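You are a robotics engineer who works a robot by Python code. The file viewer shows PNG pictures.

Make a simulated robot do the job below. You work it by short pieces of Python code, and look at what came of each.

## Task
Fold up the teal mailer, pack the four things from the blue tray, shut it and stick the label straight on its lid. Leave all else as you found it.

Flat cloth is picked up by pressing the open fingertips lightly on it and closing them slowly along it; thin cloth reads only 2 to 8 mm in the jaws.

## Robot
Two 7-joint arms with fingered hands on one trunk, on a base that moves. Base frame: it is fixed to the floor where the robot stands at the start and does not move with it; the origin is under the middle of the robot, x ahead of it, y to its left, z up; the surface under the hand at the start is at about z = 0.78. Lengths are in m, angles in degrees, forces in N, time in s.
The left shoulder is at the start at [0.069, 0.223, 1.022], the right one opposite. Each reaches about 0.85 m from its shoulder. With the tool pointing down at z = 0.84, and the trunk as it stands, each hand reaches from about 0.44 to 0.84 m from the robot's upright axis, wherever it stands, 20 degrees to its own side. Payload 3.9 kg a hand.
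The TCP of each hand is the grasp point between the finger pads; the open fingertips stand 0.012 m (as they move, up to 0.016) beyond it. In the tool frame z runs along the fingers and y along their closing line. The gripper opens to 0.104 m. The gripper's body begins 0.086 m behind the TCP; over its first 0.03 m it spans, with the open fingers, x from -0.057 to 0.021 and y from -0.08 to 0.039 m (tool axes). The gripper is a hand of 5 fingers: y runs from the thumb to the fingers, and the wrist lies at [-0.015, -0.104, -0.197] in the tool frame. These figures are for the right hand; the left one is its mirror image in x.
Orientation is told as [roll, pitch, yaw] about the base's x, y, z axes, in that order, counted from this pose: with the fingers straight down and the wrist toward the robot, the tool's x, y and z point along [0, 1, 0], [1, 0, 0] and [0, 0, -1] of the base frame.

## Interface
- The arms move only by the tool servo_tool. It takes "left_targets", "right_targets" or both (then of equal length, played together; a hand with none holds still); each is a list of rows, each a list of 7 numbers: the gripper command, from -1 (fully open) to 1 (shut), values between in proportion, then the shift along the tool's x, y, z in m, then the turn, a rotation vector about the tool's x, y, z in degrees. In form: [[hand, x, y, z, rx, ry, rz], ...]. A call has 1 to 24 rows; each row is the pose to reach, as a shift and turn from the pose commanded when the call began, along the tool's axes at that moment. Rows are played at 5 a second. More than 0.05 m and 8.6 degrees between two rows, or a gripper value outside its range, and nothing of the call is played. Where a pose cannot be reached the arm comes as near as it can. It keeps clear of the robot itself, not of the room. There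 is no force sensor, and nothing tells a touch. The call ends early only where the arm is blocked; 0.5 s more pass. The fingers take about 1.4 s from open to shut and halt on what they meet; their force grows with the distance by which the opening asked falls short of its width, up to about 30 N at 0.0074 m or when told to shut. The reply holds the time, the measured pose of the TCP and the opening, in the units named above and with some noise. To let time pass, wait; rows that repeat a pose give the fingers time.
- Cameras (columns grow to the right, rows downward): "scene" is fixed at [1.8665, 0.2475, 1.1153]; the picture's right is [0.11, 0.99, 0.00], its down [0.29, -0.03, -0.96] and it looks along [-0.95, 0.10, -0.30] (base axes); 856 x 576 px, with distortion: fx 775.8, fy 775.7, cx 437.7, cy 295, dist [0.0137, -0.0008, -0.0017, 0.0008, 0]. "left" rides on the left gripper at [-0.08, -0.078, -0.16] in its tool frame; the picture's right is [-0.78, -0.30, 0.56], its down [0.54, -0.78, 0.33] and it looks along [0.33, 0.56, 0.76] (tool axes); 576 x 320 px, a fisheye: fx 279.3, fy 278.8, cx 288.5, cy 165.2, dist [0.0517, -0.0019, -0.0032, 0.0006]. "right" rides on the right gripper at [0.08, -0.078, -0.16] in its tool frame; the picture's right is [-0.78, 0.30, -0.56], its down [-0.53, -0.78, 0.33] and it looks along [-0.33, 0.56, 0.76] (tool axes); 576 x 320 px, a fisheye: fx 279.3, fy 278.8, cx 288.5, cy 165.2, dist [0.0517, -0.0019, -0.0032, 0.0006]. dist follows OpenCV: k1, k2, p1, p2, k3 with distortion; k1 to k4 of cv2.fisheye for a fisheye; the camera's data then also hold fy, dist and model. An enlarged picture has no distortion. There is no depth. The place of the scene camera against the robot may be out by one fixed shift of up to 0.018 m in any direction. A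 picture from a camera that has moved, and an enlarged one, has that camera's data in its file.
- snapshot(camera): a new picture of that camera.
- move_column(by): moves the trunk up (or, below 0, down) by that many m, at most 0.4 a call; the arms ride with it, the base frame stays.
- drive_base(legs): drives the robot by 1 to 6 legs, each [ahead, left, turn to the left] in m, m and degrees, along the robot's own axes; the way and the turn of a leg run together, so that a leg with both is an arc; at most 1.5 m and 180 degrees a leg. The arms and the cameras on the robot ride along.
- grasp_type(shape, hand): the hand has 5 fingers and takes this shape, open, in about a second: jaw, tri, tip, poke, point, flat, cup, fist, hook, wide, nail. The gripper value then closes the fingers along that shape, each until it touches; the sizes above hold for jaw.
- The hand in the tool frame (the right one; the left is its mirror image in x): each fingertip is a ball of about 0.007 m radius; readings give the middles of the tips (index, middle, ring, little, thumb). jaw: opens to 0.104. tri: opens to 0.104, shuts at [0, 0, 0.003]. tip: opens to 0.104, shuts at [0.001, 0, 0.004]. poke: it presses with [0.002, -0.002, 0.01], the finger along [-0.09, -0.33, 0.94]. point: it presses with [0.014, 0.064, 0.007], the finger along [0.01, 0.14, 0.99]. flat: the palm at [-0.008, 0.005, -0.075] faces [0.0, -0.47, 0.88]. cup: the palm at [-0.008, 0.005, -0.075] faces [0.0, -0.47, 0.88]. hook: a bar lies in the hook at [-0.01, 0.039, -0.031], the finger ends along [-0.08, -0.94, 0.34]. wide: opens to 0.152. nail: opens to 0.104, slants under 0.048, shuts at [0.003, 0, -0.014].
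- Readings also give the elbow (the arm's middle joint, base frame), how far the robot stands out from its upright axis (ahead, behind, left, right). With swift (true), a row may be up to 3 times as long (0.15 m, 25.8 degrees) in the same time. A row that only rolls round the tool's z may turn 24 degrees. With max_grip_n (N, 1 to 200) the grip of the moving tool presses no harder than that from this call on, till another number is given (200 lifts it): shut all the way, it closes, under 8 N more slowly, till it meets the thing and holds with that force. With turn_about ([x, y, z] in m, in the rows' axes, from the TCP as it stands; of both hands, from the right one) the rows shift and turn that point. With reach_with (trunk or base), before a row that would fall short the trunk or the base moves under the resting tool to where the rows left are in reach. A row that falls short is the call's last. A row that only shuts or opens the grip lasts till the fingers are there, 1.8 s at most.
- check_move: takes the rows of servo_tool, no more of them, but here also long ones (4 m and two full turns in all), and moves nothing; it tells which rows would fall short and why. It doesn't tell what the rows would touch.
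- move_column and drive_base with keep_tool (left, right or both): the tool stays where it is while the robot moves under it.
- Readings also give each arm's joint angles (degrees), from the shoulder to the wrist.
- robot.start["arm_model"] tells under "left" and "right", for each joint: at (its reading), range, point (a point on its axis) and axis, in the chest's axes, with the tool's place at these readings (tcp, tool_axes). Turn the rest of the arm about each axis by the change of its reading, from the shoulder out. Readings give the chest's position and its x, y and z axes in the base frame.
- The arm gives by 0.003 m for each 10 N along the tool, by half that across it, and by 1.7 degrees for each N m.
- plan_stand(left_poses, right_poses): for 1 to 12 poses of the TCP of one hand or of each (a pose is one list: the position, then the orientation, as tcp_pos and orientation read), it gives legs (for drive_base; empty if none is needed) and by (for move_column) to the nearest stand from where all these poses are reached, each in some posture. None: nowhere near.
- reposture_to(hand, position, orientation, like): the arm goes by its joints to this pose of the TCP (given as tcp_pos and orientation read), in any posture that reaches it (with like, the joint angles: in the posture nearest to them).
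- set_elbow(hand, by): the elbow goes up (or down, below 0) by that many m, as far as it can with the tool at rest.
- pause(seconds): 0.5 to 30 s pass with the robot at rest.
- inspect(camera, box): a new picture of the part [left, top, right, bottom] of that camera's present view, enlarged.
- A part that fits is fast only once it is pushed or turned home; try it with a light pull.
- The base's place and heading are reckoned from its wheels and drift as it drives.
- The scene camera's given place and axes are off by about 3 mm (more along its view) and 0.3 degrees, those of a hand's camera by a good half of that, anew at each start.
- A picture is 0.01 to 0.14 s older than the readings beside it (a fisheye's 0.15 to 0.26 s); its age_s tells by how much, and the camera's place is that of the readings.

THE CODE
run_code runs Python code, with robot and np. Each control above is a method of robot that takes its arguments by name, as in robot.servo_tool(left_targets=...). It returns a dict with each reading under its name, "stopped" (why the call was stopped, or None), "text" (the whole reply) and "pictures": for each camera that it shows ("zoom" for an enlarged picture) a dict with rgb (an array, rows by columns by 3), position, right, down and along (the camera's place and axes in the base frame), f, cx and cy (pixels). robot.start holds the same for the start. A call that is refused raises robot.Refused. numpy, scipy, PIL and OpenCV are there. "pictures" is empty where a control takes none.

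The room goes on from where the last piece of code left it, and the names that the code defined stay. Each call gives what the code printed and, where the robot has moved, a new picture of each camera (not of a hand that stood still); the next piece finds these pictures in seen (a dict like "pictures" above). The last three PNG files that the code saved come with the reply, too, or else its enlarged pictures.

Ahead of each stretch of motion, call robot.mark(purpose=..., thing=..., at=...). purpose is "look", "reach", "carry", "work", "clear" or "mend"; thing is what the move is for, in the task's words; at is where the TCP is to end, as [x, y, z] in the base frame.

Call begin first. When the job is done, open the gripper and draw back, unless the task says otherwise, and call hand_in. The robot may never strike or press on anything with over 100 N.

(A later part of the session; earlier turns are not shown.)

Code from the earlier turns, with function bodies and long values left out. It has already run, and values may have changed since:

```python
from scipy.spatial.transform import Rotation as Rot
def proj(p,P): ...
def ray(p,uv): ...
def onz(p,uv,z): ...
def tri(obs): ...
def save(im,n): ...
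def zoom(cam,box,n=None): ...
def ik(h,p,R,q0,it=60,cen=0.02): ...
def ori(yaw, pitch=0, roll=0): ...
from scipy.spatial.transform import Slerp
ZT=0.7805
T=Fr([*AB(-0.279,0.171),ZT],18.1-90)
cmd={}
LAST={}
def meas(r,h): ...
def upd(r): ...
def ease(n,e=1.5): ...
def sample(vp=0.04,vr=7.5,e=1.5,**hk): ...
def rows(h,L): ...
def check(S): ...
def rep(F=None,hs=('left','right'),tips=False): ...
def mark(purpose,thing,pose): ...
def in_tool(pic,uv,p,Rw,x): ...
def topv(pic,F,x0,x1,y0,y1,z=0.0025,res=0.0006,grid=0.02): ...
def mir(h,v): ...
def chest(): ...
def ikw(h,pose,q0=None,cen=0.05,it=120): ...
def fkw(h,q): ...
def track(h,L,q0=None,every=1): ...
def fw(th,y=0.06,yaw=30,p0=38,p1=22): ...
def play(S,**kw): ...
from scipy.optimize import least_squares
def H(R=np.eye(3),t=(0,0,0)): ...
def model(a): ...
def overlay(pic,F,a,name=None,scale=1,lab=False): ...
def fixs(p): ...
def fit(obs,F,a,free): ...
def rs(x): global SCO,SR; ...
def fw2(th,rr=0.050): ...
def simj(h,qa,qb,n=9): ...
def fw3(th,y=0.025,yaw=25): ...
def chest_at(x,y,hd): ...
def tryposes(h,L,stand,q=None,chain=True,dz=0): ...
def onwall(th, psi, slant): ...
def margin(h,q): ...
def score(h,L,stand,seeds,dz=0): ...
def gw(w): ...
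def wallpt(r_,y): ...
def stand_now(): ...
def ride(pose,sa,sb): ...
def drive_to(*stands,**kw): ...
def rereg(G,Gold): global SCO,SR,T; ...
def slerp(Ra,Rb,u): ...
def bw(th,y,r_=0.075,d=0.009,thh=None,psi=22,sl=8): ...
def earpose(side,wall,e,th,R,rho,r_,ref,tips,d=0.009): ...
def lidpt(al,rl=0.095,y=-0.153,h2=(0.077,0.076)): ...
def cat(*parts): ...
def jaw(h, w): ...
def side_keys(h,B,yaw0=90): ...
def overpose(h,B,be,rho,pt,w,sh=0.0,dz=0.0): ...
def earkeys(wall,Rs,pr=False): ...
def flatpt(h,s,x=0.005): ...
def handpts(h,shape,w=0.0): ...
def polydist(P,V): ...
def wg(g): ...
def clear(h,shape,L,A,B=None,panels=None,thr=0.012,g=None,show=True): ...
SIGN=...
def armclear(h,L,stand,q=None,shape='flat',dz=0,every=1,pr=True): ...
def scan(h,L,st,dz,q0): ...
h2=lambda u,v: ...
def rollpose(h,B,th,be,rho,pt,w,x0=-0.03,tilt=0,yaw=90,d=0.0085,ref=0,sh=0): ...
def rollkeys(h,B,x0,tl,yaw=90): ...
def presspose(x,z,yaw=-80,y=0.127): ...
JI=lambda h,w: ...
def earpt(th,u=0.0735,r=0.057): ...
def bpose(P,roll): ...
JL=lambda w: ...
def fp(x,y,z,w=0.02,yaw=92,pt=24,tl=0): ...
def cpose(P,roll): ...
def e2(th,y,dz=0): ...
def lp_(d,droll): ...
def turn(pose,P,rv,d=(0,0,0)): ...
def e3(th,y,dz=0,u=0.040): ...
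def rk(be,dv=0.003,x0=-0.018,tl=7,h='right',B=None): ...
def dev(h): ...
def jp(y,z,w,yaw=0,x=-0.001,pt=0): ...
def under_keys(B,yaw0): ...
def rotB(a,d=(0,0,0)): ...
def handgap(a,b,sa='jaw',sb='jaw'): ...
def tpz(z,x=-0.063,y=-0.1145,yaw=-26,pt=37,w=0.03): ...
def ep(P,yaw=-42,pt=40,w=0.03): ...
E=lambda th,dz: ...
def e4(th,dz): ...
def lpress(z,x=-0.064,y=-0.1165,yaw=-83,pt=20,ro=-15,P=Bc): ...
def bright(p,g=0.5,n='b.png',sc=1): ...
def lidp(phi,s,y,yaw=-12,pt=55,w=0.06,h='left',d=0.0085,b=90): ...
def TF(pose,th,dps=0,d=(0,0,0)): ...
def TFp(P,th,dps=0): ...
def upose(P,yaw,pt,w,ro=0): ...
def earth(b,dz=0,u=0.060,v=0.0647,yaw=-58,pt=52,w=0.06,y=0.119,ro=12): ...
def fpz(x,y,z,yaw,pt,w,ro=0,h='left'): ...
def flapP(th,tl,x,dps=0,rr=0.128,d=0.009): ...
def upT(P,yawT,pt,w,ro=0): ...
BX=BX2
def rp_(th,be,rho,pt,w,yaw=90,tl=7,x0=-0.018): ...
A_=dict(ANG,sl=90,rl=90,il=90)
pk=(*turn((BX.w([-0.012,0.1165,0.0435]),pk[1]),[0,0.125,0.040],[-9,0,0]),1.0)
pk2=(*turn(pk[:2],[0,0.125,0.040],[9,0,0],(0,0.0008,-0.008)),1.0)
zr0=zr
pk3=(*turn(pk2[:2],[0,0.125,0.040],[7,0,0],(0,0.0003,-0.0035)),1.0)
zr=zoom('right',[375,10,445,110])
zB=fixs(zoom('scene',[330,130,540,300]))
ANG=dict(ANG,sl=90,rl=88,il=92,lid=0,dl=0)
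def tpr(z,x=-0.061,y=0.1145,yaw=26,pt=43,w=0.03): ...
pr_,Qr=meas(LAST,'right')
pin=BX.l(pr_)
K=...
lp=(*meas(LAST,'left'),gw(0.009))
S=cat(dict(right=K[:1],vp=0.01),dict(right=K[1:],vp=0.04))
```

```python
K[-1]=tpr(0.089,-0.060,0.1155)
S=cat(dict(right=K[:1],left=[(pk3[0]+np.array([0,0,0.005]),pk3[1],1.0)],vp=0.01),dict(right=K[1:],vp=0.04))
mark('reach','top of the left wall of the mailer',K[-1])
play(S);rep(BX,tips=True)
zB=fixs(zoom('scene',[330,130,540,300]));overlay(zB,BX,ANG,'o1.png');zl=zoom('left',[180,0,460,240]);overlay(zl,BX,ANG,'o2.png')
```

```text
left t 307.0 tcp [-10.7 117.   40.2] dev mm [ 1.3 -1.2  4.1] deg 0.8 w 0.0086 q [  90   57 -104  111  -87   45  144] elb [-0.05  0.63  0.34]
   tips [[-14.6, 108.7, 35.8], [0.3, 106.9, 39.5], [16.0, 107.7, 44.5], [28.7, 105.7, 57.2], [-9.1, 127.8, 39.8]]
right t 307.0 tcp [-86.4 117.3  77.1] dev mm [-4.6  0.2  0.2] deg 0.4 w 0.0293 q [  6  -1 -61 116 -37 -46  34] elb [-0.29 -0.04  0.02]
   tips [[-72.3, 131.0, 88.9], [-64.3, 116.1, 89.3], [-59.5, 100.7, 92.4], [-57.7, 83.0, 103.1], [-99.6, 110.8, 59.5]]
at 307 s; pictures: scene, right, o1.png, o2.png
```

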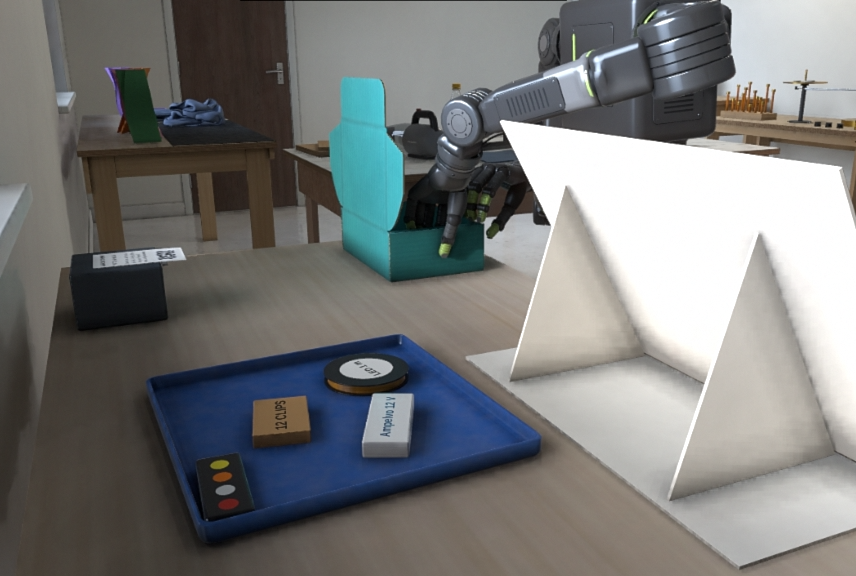

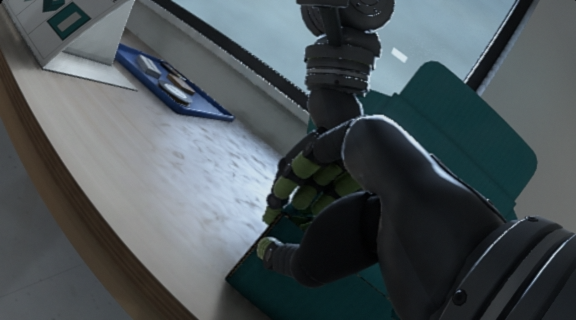

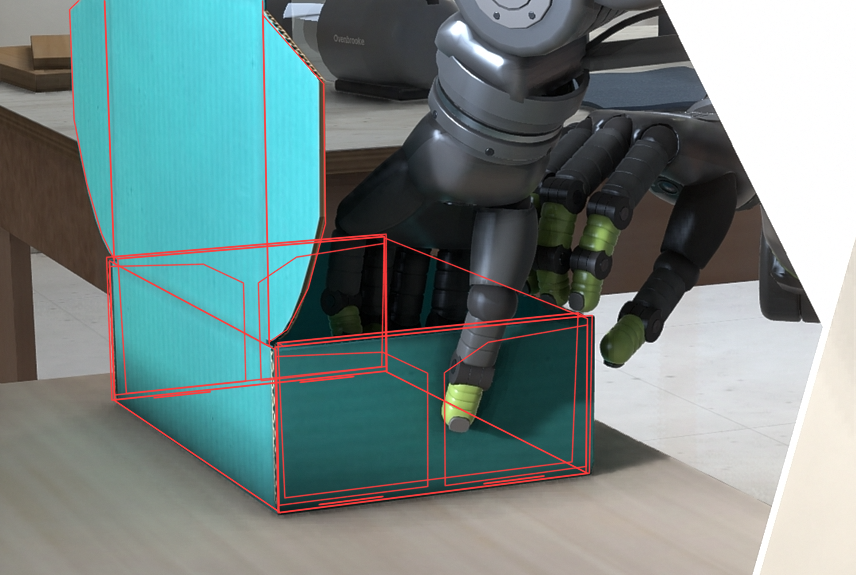

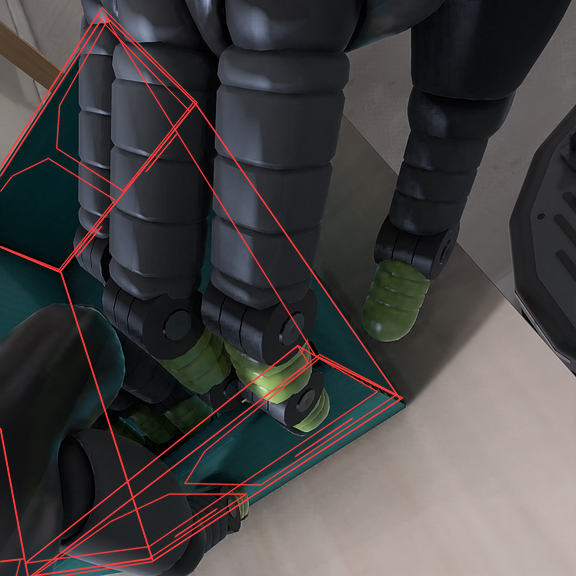

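```python
za=fixs(zoom('scene',[385,218,415,238]))
PR=tpr(0.0715,-0.057,0.1120)
S=sample(right=[tpr(0.085,-0.057,0.1125),PR],left=[(cmd['left'][0]+np.array([0,0,-0.001]),cmd['left'][1],1.0)],vp=0.0045)
mark('work','top of the left wall of the mailer',PR)
play(S,max_grip_n=12);rep(BX,tips=True)
zb=fixs(zoom('scene',[385,218,415,238]));save(np.vstack([z['rgb'][100:450] for z in (za,zb)]),'o1.png');zl=zoom('left',[220,110,400,240],'o2.png')
```

```text
left t 308.7 tcp [-11.6 116.3  38.6] dev mm [ 0.4 -1.9  3.5] deg 0.8 w 0.0109 q [  90   57 -104  111  -88   45  144] elb [-0.05  0.63  0.33]
   tips [[-17.9, 107.2, 34.6], [-0.4, 106.1, 36.2], [14.6, 104.7, 40.9], [28.3, 105.6, 54.8], [-8.7, 127.7, 38.1]]
right t 308.7 tcp [-83.  111.6  68.3] dev mm [-4.3 -2.   8.9] deg 1.5 w 0.0312 q [  6   0 -60 115 -39 -43  36] elb [-0.3  -0.04  0.03]
   tips [[-69.3, 125.2, 80.6], [-58.6, 111.5, 83.0], [-56.5, 95.0, 84.2], [-55.0, 77.1, 94.8], [-95.8, 105.3, 50.3]]
at 309 s; pictures: scene, right, o1.png, o2.png
```

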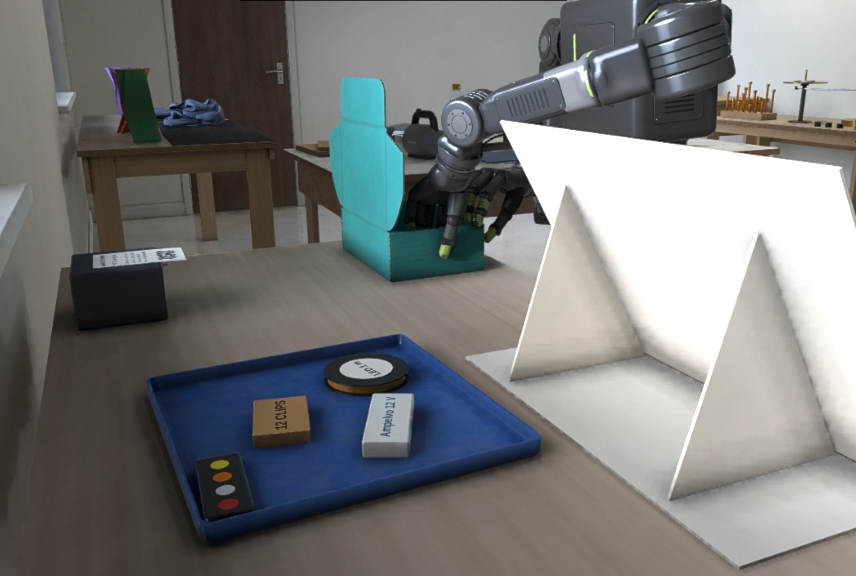

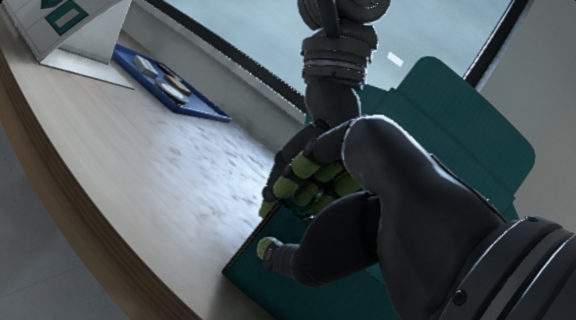

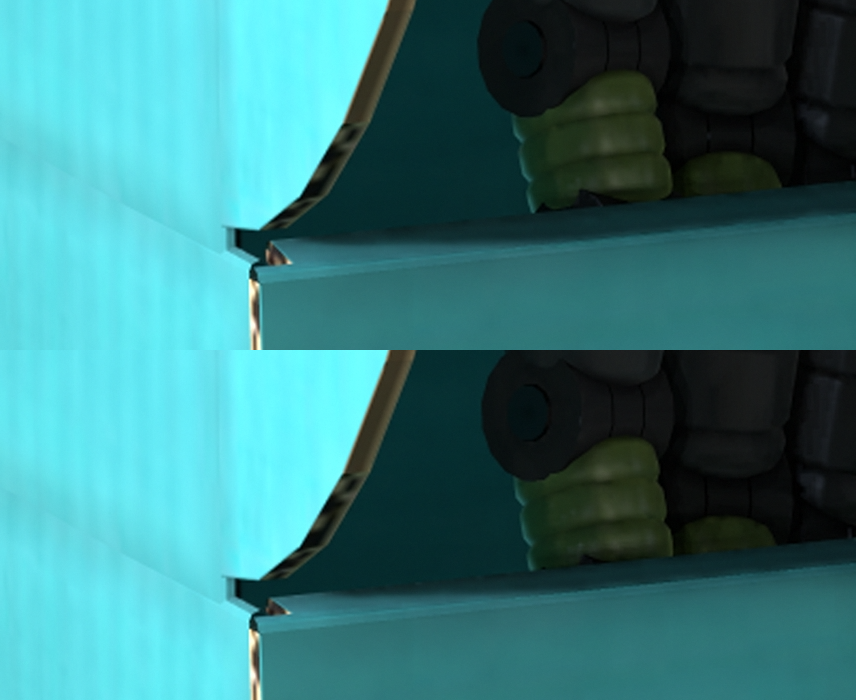

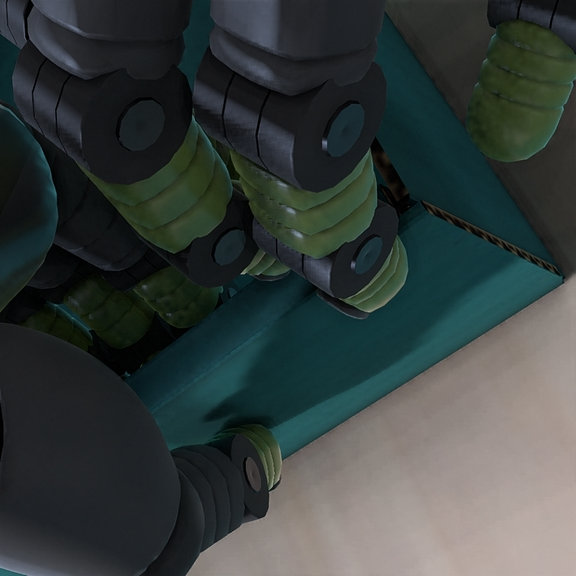

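```python
PR=tpr(0.0665,-0.056,0.1135)
S=sample(right=[PR],left=[(cmd['left'][0]+np.array([0,0,-0.001]),cmd['left'][1],1.0)],vp=0.003)
play(S,max_grip_n=9);rep(BX,tips=True)
zc=fixs(zoom('scene',[385,218,415,238]));save(np.vstack([z['rgb'][200:400] for z in (za,zb,zc)]),'o1.png');zl=zoom('left',[220,110,400,240],'o2.png')
```

```text
left t 309.9 tcp [-12.1 116.4  38.1] dev mm [-0.1 -1.8  4. ] deg 0.4 w 0.0083 q [  90   57 -104  110  -87   45  144] elb [-0.05  0.63  0.33]
   tips [[-16.9, 107.6, 32.7], [-0.6, 105.9, 35.0], [14.1, 104.7, 40.2], [29.3, 106.0, 54.5], [-9.2, 127.8, 37.6]]
right t 309.9 tcp [-83.  113.6  69.8] dev mm [-5.3 -1.6 15.4] deg 2.0 w 0.0306 q [  6   0 -60 114 -40 -42  37] elb [-0.29 -0.04  0.03]
   tips [[-69.4, 127.1, 82.3], [-59.0, 112.5, 85.0], [-56.7, 96.8, 85.9], [-55.3, 78.9, 96.4], [-95.7, 107.3, 51.7]]
at 310 s; pictures: scene, o1.png, o2.png
```

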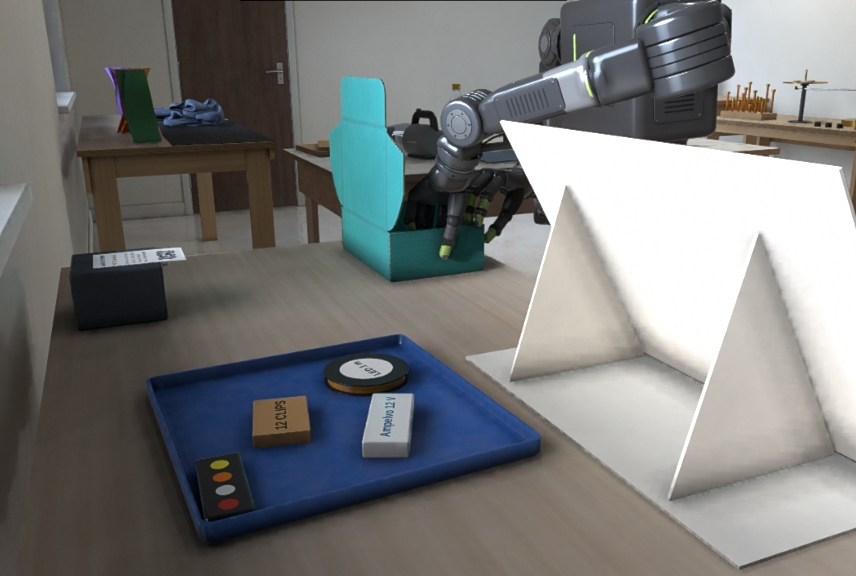

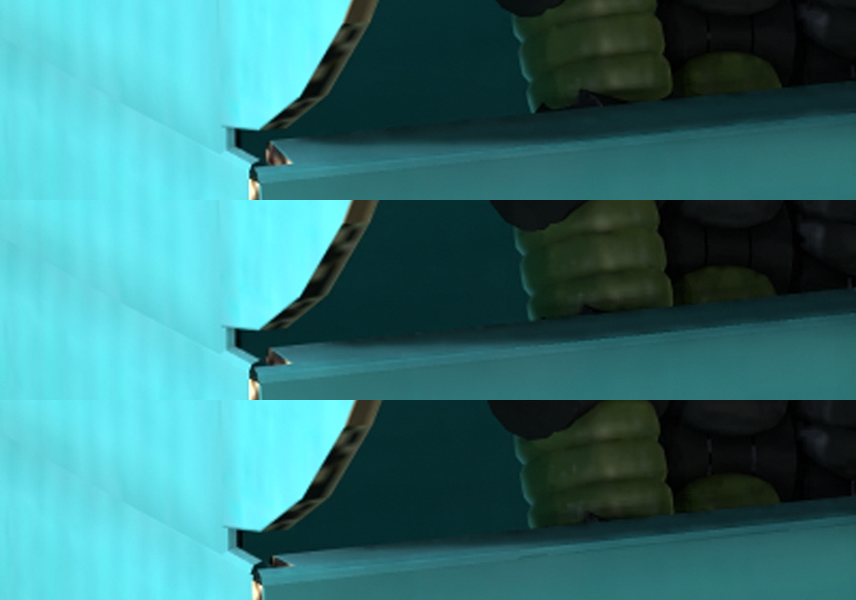

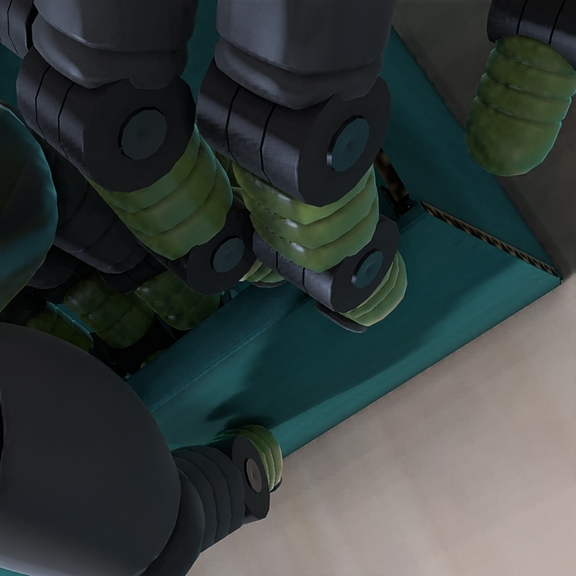

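```python
zt1=fixs(zoom('scene',[300,340,440,470],'t1.png'));zt2=fixs(zoom('scene',[180,385,340,535],'t2.png'));zt3=zoom('right',[95,25,235,135],'t3.png')
```

```text
at 310 s; pictures: t1.png, t2.png, t3.png
```

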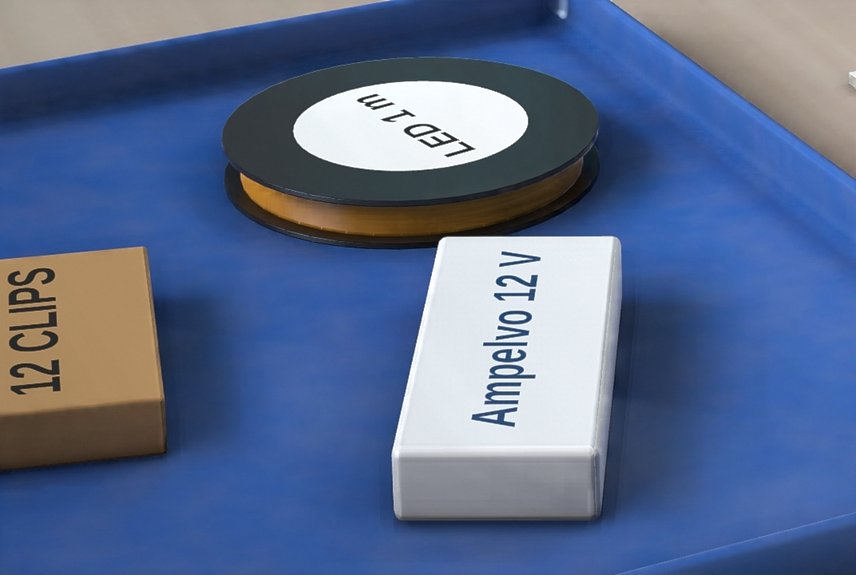

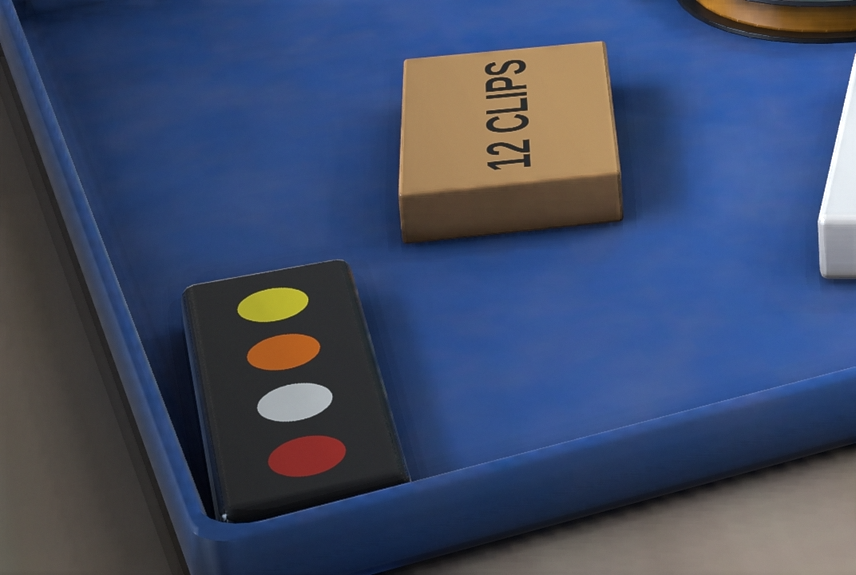

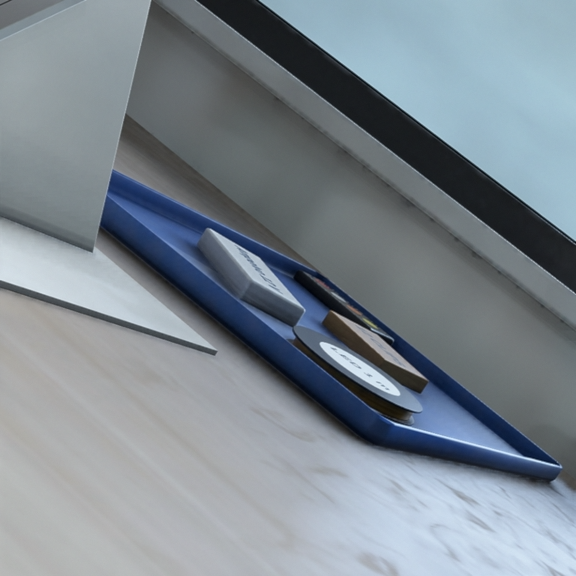

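```python
def onT(p,uv,z): return T.l(onz(p,uv,ZT+z))
def hgt(p,ub,ut,z0):
    B=onz(p,ub,ZT+z0);d=ray(p,ut);o=p['position'];t=((B-o)[:2]@d[:2])/(d[:2]@d[:2]);return (o+t*d)[2]-ZT
print('cam',T.l(zt1['position']))
zf=0.003
hw=hgt(zt1,(497,519),(497,449),zf);hb=hgt(zt2,(513,231),(508,184),zf);hr=hgt(zt1,(410,248),(410,200),zf);print('tops',hw,hb,hr)
def rect(p,U,z):
    P=np.array([onT(p,u,z)[:2] for u in U]);c=P.mean(0);a=(P[3]-P[0]+P[2]-P[1])/2;b=(P[1]-P[0]+P[2]-P[3])/2
    print(' c',c.round(4),'long %.4f dir %.1f'%(np.linalg.norm(a),np.degrees(np.arctan2(a[1],a[0]))),'wide %.4f dir %.1f'%(np.linalg.norm(b),np.degrees(np.arctan2(b[1],b[0]))),P.round(3).tolist());return P
Pw=rect(zt1,[(393,449),(604,449),(621,237),(439,237)],hw)
Pb=rect(zt2,[(398,195),(618,173),(604,42),(404,59)],hb)
for z in (0.010,0.014,0.018):Pr=rect(zt2,[(218,513),(410,477),(347,258),(181,287)],z)
E=np.array([onT(zt1,u,hr)[:2] for u in [(222,140),(599,122),(410,57),(410,202),(260,178),(560,165),(270,88),(560,85)]])
s=least_squares(lambda x:np.linalg.norm(E-x[:2],axis=1)-x[2],[0.36,0.65,0.04]);print('reel',s.x.round(4),s.fun.round(4))
sS=fixs(robot.snapshot(camera='scene')['pictures']['scene'])
zt4=fixs(zoom('scene',[130,320,560,560],'t4.png'))
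# triangulation checks with the right camera
for nm,a,b in (('white far-left top',(zt1,(439,237)),(zt3,(304,309))),('white far-right top',(zt1,(621,237)),(zt3,(251,280))),('white near-right top',(zt1,(604,449)),(zt3,(209,228))),('brown far-left top',(zt2,(404,59)),(zt3,(427,380))),('brown near-right top',(zt2,(618,173)),(zt3,(330,309)))):
    X,e=tri([a,b]);print(nm,T.l(X).round(4),e)
```

```text
cam [0.59202427 1.39413723 0.33347611]
tops 0.018124933779409824 0.015087660246225987 0.014945625555346842
 c [0.3795 0.7837] long 0.0982 dir -113.5 wide 0.0405 dir 156.9 [[0.418, 0.821], [0.38, 0.837], [0.341, 0.747], [0.378, 0.731]]
 c [0.4696 0.7357] long 0.0742 dir -101.4 wide 0.0497 dir 169.1 [[0.501, 0.768], [0.452, 0.777], [0.438, 0.704], [0.487, 0.694]]
 c [0.5352 0.829 ] long 0.0928 dir -92.1 wide 0.0357 dir 177.5 [[0.555, 0.874], [0.519, 0.876], [0.516, 0.783], [0.551, 0.782]]
 c [0.5359 0.836 ] long 0.0916 dir -92.1 wide 0.0353 dir 177.5 [[0.555, 0.881], [0.52, 0.883], [0.517, 0.791], [0.552, 0.79]]
 c [0.5366 0.843 ] long 0.0905 dir -92.1 wide 0.0348 dir 177.5 [[0.556, 0.887], [0.521, 0.889], [0.518, 0.798], [0.552, 0.797]]
reel [0.3624 0.6605 0.0447] [ 0.0001  0.0008  0.0008  0.0003 -0.     -0.0006 -0.0006 -0.0009]
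white far-left top [0.3798 0.7423 0.0208] [0.0031, 0.0031]
white far-right top [0.3427 0.7551 0.0202] [0.0026, 0.0026]
white near-right top [0.3813 0.8445 0.0207] [0.0023, 0.0023]
brown far-left top [0.4872 0.7059 0.0179] [0.0024, 0.0024]
brown near-right top [0.4533 0.7875 0.0184] [0.0025, 0.0025]
at 310 s; pictures: t4.png
```

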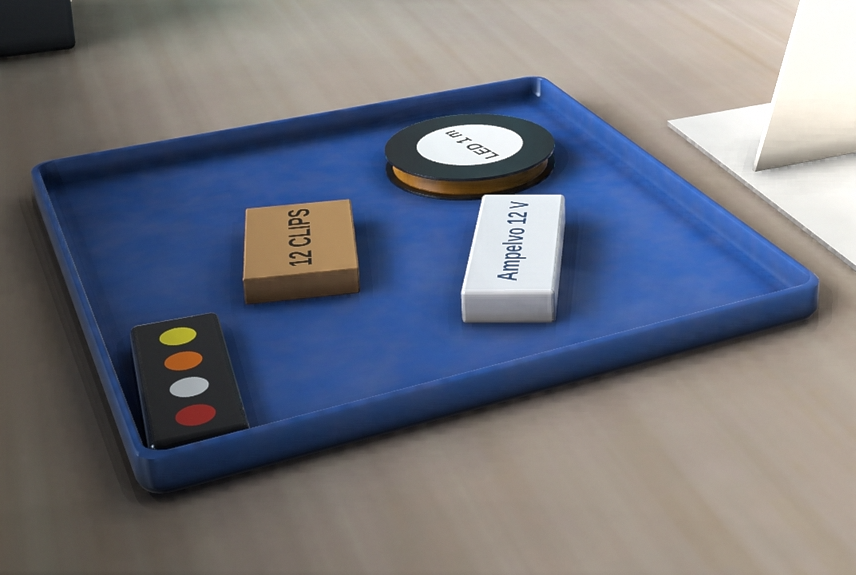

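```python
hrim=hgt(zt4,(400,427),(400,389),0.0);print('rim',hrim)
for z in (hrim,):
    for nm,u in (('rim window side outer a',(32,170)),('b',(133,452)),('inner a',(42,170)),('inner b',(142,445)),('near rim inner a',(165,449)),('near inner b',(800,279)),('far a',(45,161)),('far b',(530,76)),('robot side',(817,275))): print(nm,onT(zt4,u,z).round(4))
for u in ((100,220),(150,360),(205,510)): print('inner',onT(zt2,u,hrim).round(4))
zq=fixs(zoom('scene',[180,445,270,535]))
save(topv(sS,T,0.22,0.62,0.54,0.94,z=0.016,res=0.0005),'t5.png');bright(zq,0.5,'t6.png')
```

```text
rim 0.016544984897731485
rim window side outer a [0.5791 0.6082 0.0165]
b [0.5616 0.8874 0.0165]
inner a [0.5744 0.6102 0.0165]
inner b [0.5581 0.8842 0.0165]
near rim inner a [0.5508 0.89   0.0165]
near inner b [0.2777 0.8657 0.0165]
far a [0.5722 0.5986 0.0165]
far b [0.2971 0.5766 0.0165]
robot side [0.2689 0.8654 0.0165]
inner [0.5652 0.7563 0.0165]
inner [0.5614 0.823  0.0165]
inner [0.5578 0.8829 0.0165]
at 310 s; pictures: t5.png, t6.png
```

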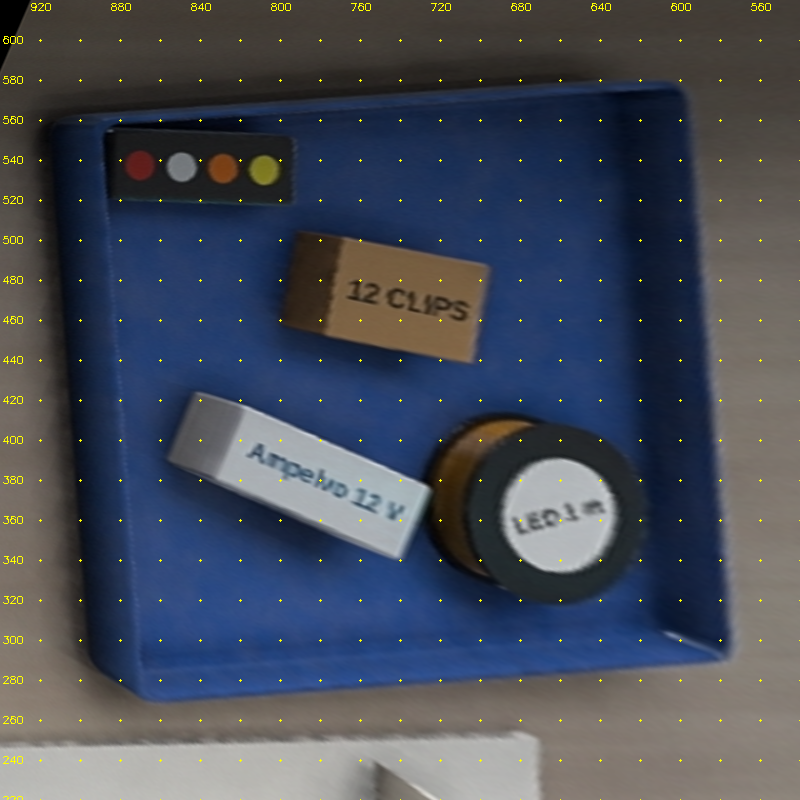

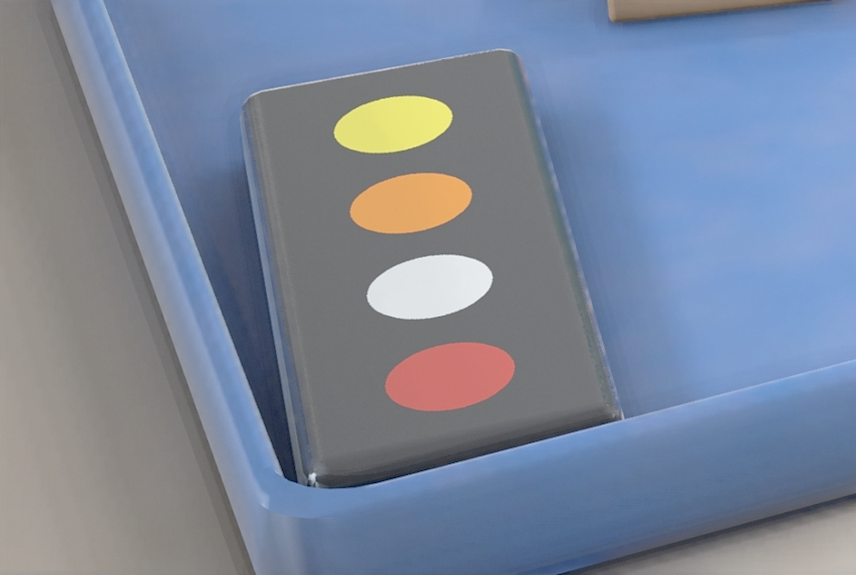

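```python
print([np.round(V,3).tolist() for V in SIGN])
def Tp(x,y,z,yaw,pt=0,ro=0): return (T.w([x,y,z]),T.R@ori(yaw,pt,ro))
PK={'reel':Tp(0.362,0.663,0.012,55,0,-8),'white':Tp(0.380,0.787,0.013,66.5,0,-5),'brown':Tp(0.470,0.739,0.012,78.6,0,-12),'rem':Tp(0.525,0.81,0.012,88,0,-22)}
print(T.l(PK['rem'][0]+PK['rem'][1]@[-0.015,-0.104,-0.197]))
def ev(h,k,st,dz,q0):
    Cc,Rc=chest_at(*st);Cc=Cc+[0,0,dz]
    q,e,a,pts=ik(h,Rc.T@(k[0]-Cc),Rc.T@k[1],q0,it=80,cen=0.04);W=T.l(Cc+pts@Rc.T)
    u=np.linspace(0,1,12)[:,None];P=np.vstack([W[3]*(1-u)+W[5]*u,W[1]*(1-u)+W[3]*u]);r=np.r_[np.linspace(0.055,0.042,12),np.full(12,0.055)]
    return q,e,margin(h,q),min((polydist(P,V)-r).min() for V in SIGN),W
q0=np.array([50,30,-50,80,60,-50,0.])
for st in [(-0.22,0.42,50),(-0.22,0.47,50),(-0.25,0.45,55),(-0.22,0.47,40),(-0.22,0.52,40),(-0.2,0.52,30),(-0.25,0.42,65)]:
    out=[]
    for n,k in PK.items():
        q,e,m,sg,W=ev('right',k,st,0,q0);out.append('%s e%d m%d s%d el%d'%(n,e*1000,m,sg*1000,q[3]))
    print(st,'sh',W[1].round(2),out)
```

```text
[[[0.046, 0.645, 0.0], [0.046, 1.07, 0.0], [0.195, 1.07, 0.265], [0.195, 0.645, 0.265]], [[0.05, 0.645, 0.003], [0.05, 1.07, 0.003], [0.24, 1.07, 0.003], [0.24, 0.645, 0.003]]]
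[0.46151719 0.70815348 0.20027432]
(-0.22, 0.42, 50) sh [-0.03  0.3   0.35] ['reel e0 m46 s84 el95', 'white e0 m37 s87 el63', 'brown e0 m28 s152 el50', 'rem e40 m7 s97 el21']
(-0.22, 0.47, 50) sh [-0.03  0.35  0.35] ['reel e0 m40 s84 el103', 'white e0 m46 s91 el75', 'brown e0 m36 s158 el62', 'rem e0 m7 s81 el20']
(-0.25, 0.45, 55) sh [-0.05  0.34  0.35] ['reel e0 m45 s84 el98', 'white e0 m42 s85 el70', 'brown e0 m31 s147 el55', 'rem e21 m7 s79 el21']
(-0.22, 0.47, 40) sh [-0.05  0.31  0.35] ['reel e0 m47 s84 el93', 'white e0 m36 s81 el62', 'brown e0 m25 s140 el46', 'rem e49 m7 s85 el21']
(-0.22, 0.52, 40) sh [-0.05  0.36  0.35] ['reel e0 m43 s84 el100', 'white e0 m44 s85 el73', 'brown e0 m33 s145 el58', 'rem e5 m0 s50 el11']
(-0.2, 0.52, 30) sh [-0.06  0.34  0.35] ['reel e0 m47 s84 el95', 'white e0 m38 s79 el65', 'brown e0 m27 s136 el48', 'rem e41 m7 s75 el21']
(-0.25, 0.42, 65) sh [-0.03  0.35  0.35] ['reel e0 m41 s84 el102', 'white e0 m45 s90 el75', 'brown e0 m36 s157 el62', 'rem e0 m5 s74 el18']
at 310 s; pictures: none, as the robot has not moved
```

```python
PK['rem']=Tp(0.505,0.79,0.012,88,0,-22)
for st in [(-0.22,0.49,55),(-0.22,0.50,48),(-0.23,0.47,62)]:
    out=[]
    for n,k in PK.items():
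        q,e,m,sg,W=ev('right',k,st,0,q0);out.append('%s e%d m%d s%d el%d'%(n,e*1000,m,sg*1000,q[3]))
    print(st,'sh',W[1].round(2),out)
    qs=ev('right',PK['reel'],st,0,q0)[0];print('  reel q',qs.round(0))
    for bx,by,yw in ((0.30,0.17,0),(0.34,0.17,0),(0.34,0.2,0),(0.30,0.17,-15),(0.26,0.16,-15)):
        B=T.sub(bx,by,yw);o=[]
        for y,z in ((0.07,0.11),(0.07,0.012),(-0.055,0.012)):
            q,e,m,sg,W=ev('right',(B.w([0,y,z]),B.R@ori(0)),st,0,qs);o.append('%s m%d'%(q.round(0).astype(int),m))
        print('  ',(bx,by,yw),o,'elb',W[3].round(2))
```

```text
(-0.22, 0.49, 55) sh [-0.02  0.38  0.35] ['reel e0 m34 s84 el109', 'white e0 m52 s94 el85', 'brown e0 m43 s163 el72', 'rem e0 m33 s142 el57']
  reel q [ 32.  66. -41. 110.  37. -62.  40.]
   (0.3, 0.17, 0) ['[ 22 145 -95 137 -23 -23 161] m2', '[  30  125 -105  130  -22  -37  154] m13', '[  59  139 -126  113  -39  -12  152] m7'] elb [0.05 0.09 0.48]
   (0.34, 0.17, 0) ['[ 35 142 -92 130  15 -19 120] m4', '[  33  124 -101  124  -13  -31  147] m19', '[  59  135 -122  107  -27   -9  142] m12'] elb [0.08 0.09 0.47]
   (0.34, 0.2, 0) ['[ 33 140 -87 133  19 -24 120] m6', '[ 27 122 -94 127  -7 -35 145] m17', '[  53  132 -119  112  -25  -14  145] m14'] elb [0.1  0.1  0.48]
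   (0.3, 0.17, -15) ['[ 30 143 -90 137  20 -30 132] m4', '[ 20 123 -94 130  -3 -42 157] m13', '[  41  131 -123  119  -31  -29  168] m4'] elb [0.12 0.13 0.51]
   (0.26, 0.16, -15) ['[ 13 145 -94 142 -15 -32 170] m2', '[  19  123 -100  135  -13  -48  165] m7', '[  46  135 -131  122  -38  -31  168] m4'] elb [0.09 0.12 0.51]
(-0.22, 0.5, 48) sh [-0.03  0.37  0.35] ['reel e0 m38 s84 el105', 'white e0 m48 s90 el79', 'brown e0 m39 s156 el65', 'rem e0 m27 s127 el48']
  reel q [ 40.  57. -46. 105.  37. -65.  33.]
   (0.3, 0.17, 0) ['[ 34 140 -86 136  18 -23 115] m6', '[ 26 121 -93 130 -12 -35 143] m14', '[  55  132 -117  113  -26  -12  140] m15'] elb [0.05 0.08 0.47]
   (0.34, 0.17, 0) ['[ 32 136 -81 129  27 -21 109] m10', '[ 27 120 -88 123  -2 -30 136] m20', '[  53  127 -113  107  -14   -9  132] m19'] elb [0.07 0.08 0.46]
   (0.34, 0.2, 0) ['[ 30 134 -75 132  30 -27 109] m12', '[ 21 118 -80 126   2 -35 134] m18', '[  47  125 -108  112  -13  -15  135] m21'] elb [0.09 0.09 0.47]
   (0.3, 0.17, -15) ['[ 28 137 -78 135  29 -34 123] m8', '[ 16 120 -81 129   6 -42 147] m15', '[  37  127 -112  120  -21  -28  157] m14'] elb [0.1  0.11 0.5 ]
   (0.26, 0.16, -15) ['[ 31 142 -86 141  20 -34 128] m2', '[ 16 121 -88 134  -5 -46 155] m9', '[  37  129 -119  123  -33  -32  166] m5'] elb [0.09 0.11 0.51]
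(-0.23, 0.47, 62) sh [-0.02  0.39  0.35] ['reel e0 m33 s84 el110', 'white e0 m53 s95 el86', 'brown e0 m44 s164 el73', 'rem e0 m34 s145 el59']
  reel q [ 25.  75. -38. 111.  39. -57.  46.]
   (0.3, 0.17, 0) ['[  22  145 -103  136  -31  -27  170] m2', '[  34  128 -115  130  -26  -38  160] m12', '[  61  145 -131  112  -46  -12  159] m2'] elb [0.06 0.1  0.48]
   (0.34, 0.17, 0) ['[ 30 145 -99 130 -11 -18 150] m2', '[  37  127 -111  124  -18  -31  153] m18', '[  63  141 -128  107  -34   -8  150] m6'] elb [0.08 0.1  0.47]
   (0.34, 0.2, 0) ['[ 35 144 -95 133  13 -22 127] m2', '[  31  125 -104  127  -12  -35  152] m17', '[  57  137 -126  111  -31  -14  151] m9'] elb [0.1  0.11 0.48]
   (0.3, 0.17, -15) ['[ 19 145 -96 136  -3 -28 161] m2', '[  25  125 -104  130   -7  -42  163] m8', '[  48  136 -132  119  -32  -28  168] m4'] elb [0.11 0.13 0.5 ]
   (0.26, 0.16, -15) ['[  18  145 -103  142  -16  -34  170] m2', '[  25  125 -112  135  -16  -48  169] m3', '[  51  141 -139  122  -39  -30  168] m3'] elb [0.09 0.12 0.51]
at 310 s; pictures: none, as the robot has not moved
```

```python
PK['rem']=Tp(0.49,0.775,0.012,85,0,-22)
def seg(a,b,n):
    sl=Slerp([0,1],Rot.from_matrix([a[1],b[1]]));return [(a[0]*(1-u)+b[0]*u,sl(u).as_matrix()) for u in np.linspace(0,1,n+1)[1:]]
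def up(k,d): return (k[0]+np.array([0,0,d]),k[1],*k[2:])
def run(h,L,st,dz,q):
    Cc,Rc=chest_at(*st);Cc=Cc+[0,0,dz];mm=99;er=0;sg=9;mx=0;ze=9
    for k in L:
        q,e,a,pts=ik(h,Rc.T@(k[0]-Cc),Rc.T@k[1],q,it=25,cen=0.02);W=T.l(Cc+pts@Rc.T)
        u=np.linspace(0,1,8)[:,None];P=np.vstack([W[3]*(1-u)+W[5]*u,W[1]*(1-u)+W[3]*u]);r=np.r_[np.linspace(0.055,0.042,8),np.full(8,0.055)]
        sg=min(sg,(polydist(P,SIGN[0])-r).min());mm=min(mm,margin(h,q));er=max(er,e);mx=max(mx,q[1]);ze=min(ze,W[3][2])
    return q,mm,er,sg,mx,ze
for st in [(-0.22,0.43,48),(-0.22,0.47,40),(-0.22,0.40,55)]:
    for bx,by,yw in ((0.33,0.2,0),(0.36,0.17,0),(0.36,0.25,0),(0.36,0.25,15)):
        B=T.sub(bx,by,yw);q=ev('right',PK['reel'],st,0,np.array([45,25,-35,95,50,-60,0.]))[0];o=[]
        for n,y in (('reel',-0.055),('white',0.07),('rem',-0.05)):
            pl=(B.w([0,y,0.012]),B.R@ori(0));a=up(PK[n],0.11);b=up(pl,0.11)
            L=seg(PK[n],a,2)+seg(a,b,8)+seg(b,pl,3)
            q1,mm,er,sg,mx,ze=run('right',L,st,0,ev('right',PK[n],st,0,q)[0]);o.append('%s m%d e%d s%d q2max%d'%(n,mm,er*1000,sg*1000,mx))
        print(st,(bx,by,yw),o,q1.round(0))
```

```text
(-0.22, 0.43, 48) (0.33, 0.2, 0) ['reel m8 e0 s72 q2max72', 'white m6 e0 s71 q2max74', 'rem m6 e0 s118 q2max140'] [  61.  125. -109.  123.   16.  -30.  101.]
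(-0.22, 0.43, 48) (0.36, 0.17, 0) ['reel m12 e0 s72 q2max75', 'white m12 e0 s71 q2max80', 'rem m9 e0 s118 q2max137'] [  62.  124. -108.  114.   25.  -23.   93.]
(-0.22, 0.43, 48) (0.36, 0.25, 0) ['reel m12 e0 s72 q2max77', 'white m11 e0 s71 q2max80', 'rem m13 e0 s118 q2max133'] [ 48. 116. -94. 122.  19. -35. 108.]
(-0.22, 0.43, 48) (0.36, 0.25, 15) ['reel m16 e0 s72 q2max75', 'white m9 e0 s71 q2max75', 'rem m13 e0 s118 q2max133'] [  58.  117. -100.  116.   27.  -22.   84.]
(-0.22, 0.47, 40) (0.33, 0.2, 0) ['reel m12 e0 s72 q2max77', 'white m10 e0 s66 q2max74', 'rem m12 e0 s106 q2max134'] [ 55. 118. -99. 118.  22. -26.  95.]
(-0.22, 0.47, 40) (0.36, 0.17, 0) ['reel m17 e0 s72 q2max73', 'white m16 e0 s66 q2max71', 'rem m14 e0 s106 q2max132'] [ 55. 116. -99. 109.  32. -20.  84.]
(-0.22, 0.47, 40) (0.36, 0.25, 0) ['reel m16 e0 s72 q2max74', 'white m15 e0 s66 q2max74', 'rem m19 e0 s106 q2max127'] [ 40. 111. -82. 117.  25. -32.  99.]
(-0.22, 0.47, 40) (0.36, 0.25, 15) ['reel m20 e0 s72 q2max76', 'white m13 e0 s66 q2max78', 'rem m18 e0 s106 q2max128'] [ 48. 110. -88. 111.  36. -19.  74.]
(-0.22, 0.4, 55) (0.33, 0.2, 0) ['reel m5 e0 s72 q2max76', 'white m2 e0 s74 q2max77', 'rem m2 e1 s127 q2max145'] [  48.  127. -109.  126.   -3.  -30.  129.]
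(-0.22, 0.4, 55) (0.36, 0.17, 0) ['reel m9 e0 s72 q2max73', 'white m9 e0 s74 q2max72', 'rem m3 e0 s127 q2max143'] [  66.  131. -115.  118.   20.  -25.   97.]
(-0.22, 0.4, 55) (0.36, 0.25, 0) ['reel m9 e0 s72 q2max74', 'white m8 e0 s74 q2max73', 'rem m8 e0 s127 q2max138'] [  55.  122. -104.  125.   16.  -37.  112.]
(-0.22, 0.4, 55) (0.36, 0.25, 15) ['reel m13 e0 s72 q2max76', 'white m6 e0 s74 q2max77', 'rem m8 e0 s127 q2max138'] [  64.  124. -108.  119.   22.  -24.   88.]
at 310 s; pictures: none, as the robot has not moved
```

```python
K=[tpr(0.10,-0.064,0.108),tpr(0.14,-0.066,0.06,32,32),(BX.w([-0.07,-0.02,0.135]),BX.R@ori(42,12),gw(0.05))]
lp=(*meas(LAST,'left'),gw(0.009))
S=sample(right=K,vp=0.04)
print([handgap(lp,k)[0] for k in S['right']]);clear('right','jaw',S['right'],ANG,thr=0.006);armclear('right',S['right'],stand_now(),shape='jaw',every=30)
if check(S):
    mark('clear','left wall of the mailer',K[-1])
    play(S,max_grip_n=200);rep(BX)
    zd=fixs(zoom('scene',[385,218,415,238]));save(np.vstack([z['rgb'][200:400] for z in (za,zc,zd)]),'o1.png')
    sR=robot.snapshot(camera='right')['pictures']['right'];M=model(ANG);print([proj(sR,BX.w(M[k])).round(0).tolist() for k in ('slotlb','slotlf')])
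    sL=robot.snapshot(camera='left')['pictures']['left'];print([proj(sL,BX.w(M[k])).round(0).tolist() for k in ('slotrb','slotrf')])
```

```text
[10, 8, 23, 35, 48, 62, 68]
  0 ['efl-fing 4', 'sl-fing 0', 'rl-fing -3', 'il-fing -3']
  0 [  7.  -1. -60. 115. -37. -46.  35.] err 0.000 m 22 elb [-0.29 -0.04  0.02] wr [-0.13  0.19  0.14] sign 322 table 999
  6 [ 38.  11. -41. 127.  31. -91.  14.] err 0.000 m 16 elb [-0.13 -0.13  0.09] wr [-0.03  0.06  0.31] sign 438 table 222
check(7 rows): every row is in reach
left t 312.4 tcp [ -9.8 117.3  38.6] dev mm [ 2.2 -0.9  4.5] deg 0.2 w 0.0088 q [  90   57 -104  111  -87   45  144] elb [-0.05  0.63  0.33]
right t 312.4 tcp [-75.4 -21.  132.8] dev mm [-5.4 -1.  -2.2] deg 0.3 w 0.0476 q [ 39  15 -44 129  32 -89  18] elb [-0.13 -0.15  0.1 ]
[[[229.0, 142.0], [247.0, 140.0]], [[174.0, 150.0], [197.0, 147.0]]]
[[[223.0, 70.0], [208.0, 87.0]], [[267.0, 22.0], [249.0, 41.0]]]
at 312 s; pictures: scene, right, o1.png
```

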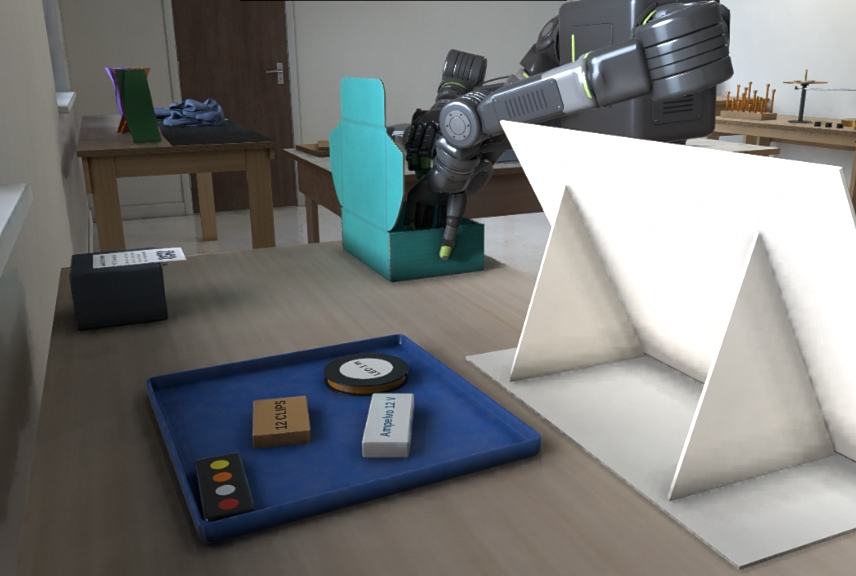

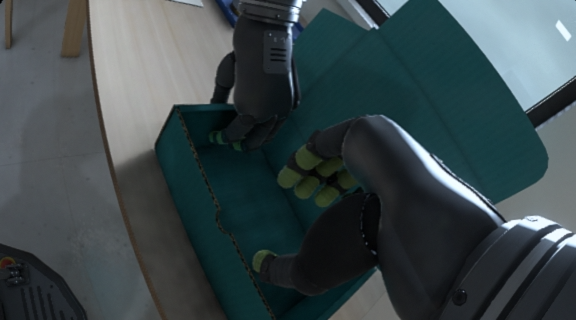

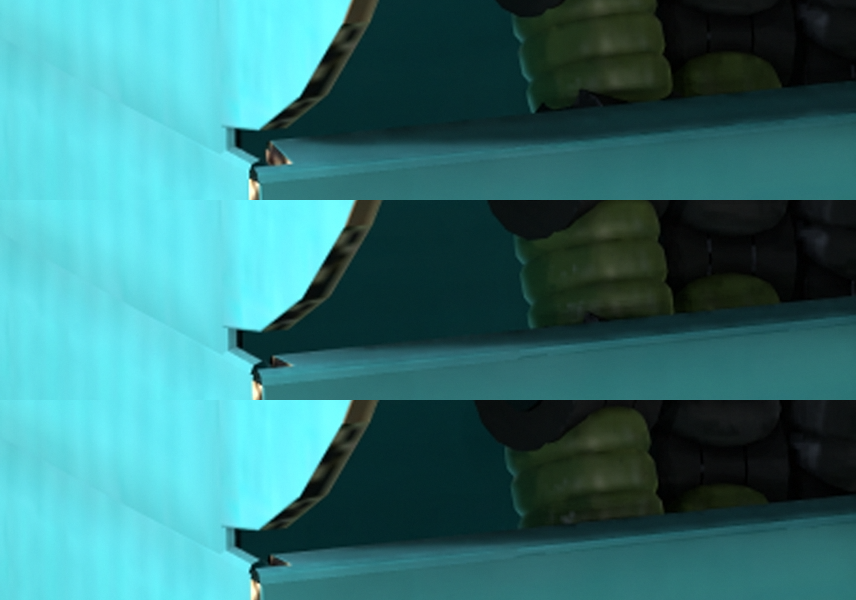

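```python
z1=zoom('right',[185,100,281,175]);bright(z1,0.5,'o1.png',1.3);z2=zoom('left',[190,10,290,110]);bright(z2,0.45,'o2.png',1.3)
```

```text
at 312 s; pictures: o1.png, o2.png
```

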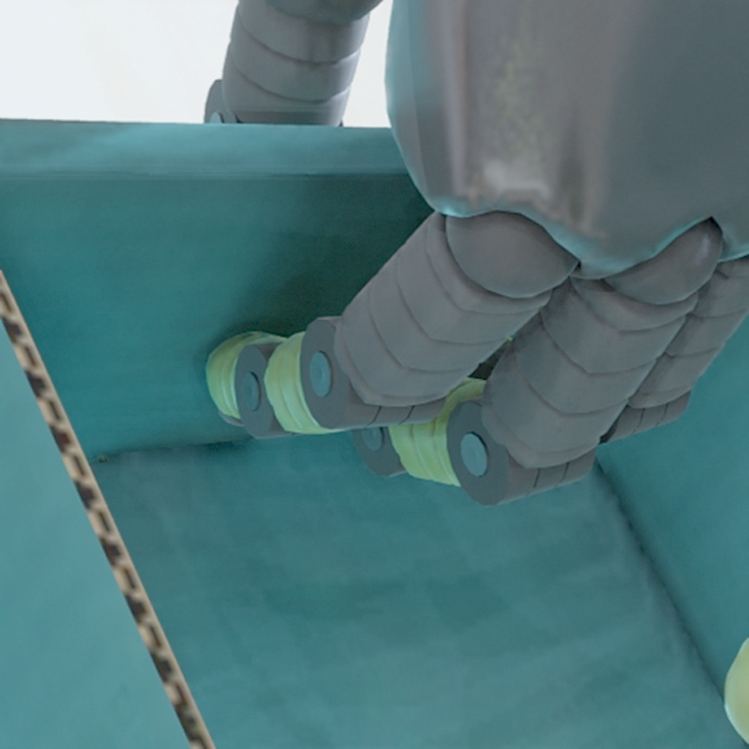

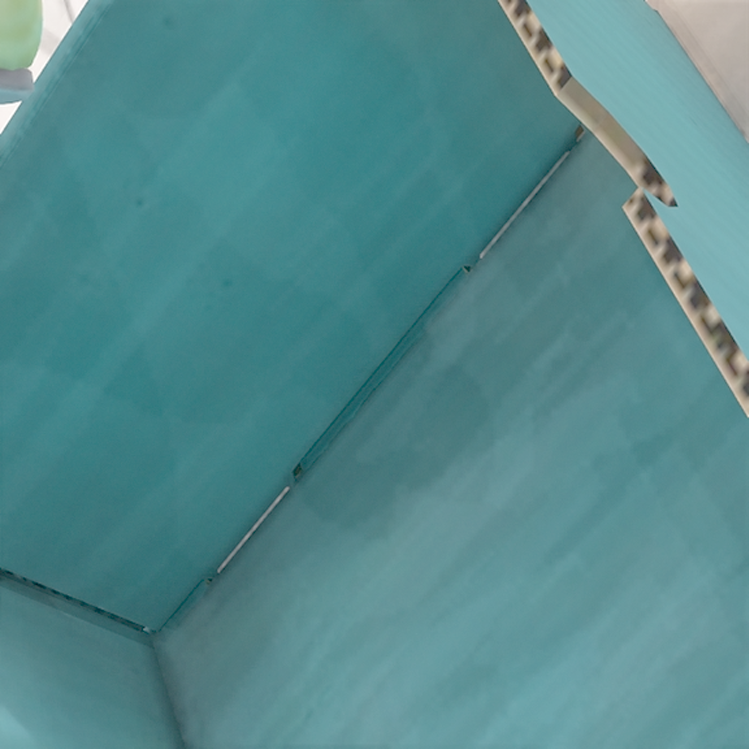

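```python
Bgoal=T.sub(0.345,0.165,3)
def moved(k,Ba,Bb): return (Bb.w(Ba.l(k[0])),Bb.R@Ba.R.T@k[1],*k[2:])
k0=(cmd['left'][0]+np.array([0,0,0.0045]),cmd['left'][1],1.0)
k1=moved(k0,BX,T.sub(0.345,0.165,7))
S=cat(dict(left=[k0],vp=0.01),dict(left=[k1],vp=0.025))
armclear('left',S['left'],stand_now(),shape='jaw',every=3);check(S)
print([handgap(k,(*cmd['right'],gw(0.05)))[0] for k in S['left']])
```

```text
0 [  89.   58. -103.  111.  -87.   46.  143.] err 0.000 m 28 elb [-0.06  0.63  0.33] wr [0.11 0.39 0.25] sign 159 table 205
  3 [ 87.  51. -99.  98. -82.  48. 137.] err 0.000 m 34 elb [-0.03  0.61  0.32] wr [0.16 0.38 0.25] sign 143 table 205
  6 [ 86.  42. -95.  80. -76.  52. 129.] err 0.000 m 43 elb [0.   0.56 0.31] wr [0.22 0.37 0.25] sign 135 table 205
  9 [ 84.  30. -91.  57. -71.  58. 118.] err 0.000 m 33 elb [0.03 0.51 0.3 ] wr [0.29 0.36 0.25] sign 150 table 205
  10 [ 84.  28. -91.  53. -71.  59. 117.] err 0.000 m 30 elb [0.03 0.49 0.3 ] wr [0.3  0.36 0.25] sign 155 table 205
check(11 rows): every row is in reach
[70, 71, 77, 88, 101, 115, 122, 127, 135, 146, 152]
at 312 s; pictures: scene
```

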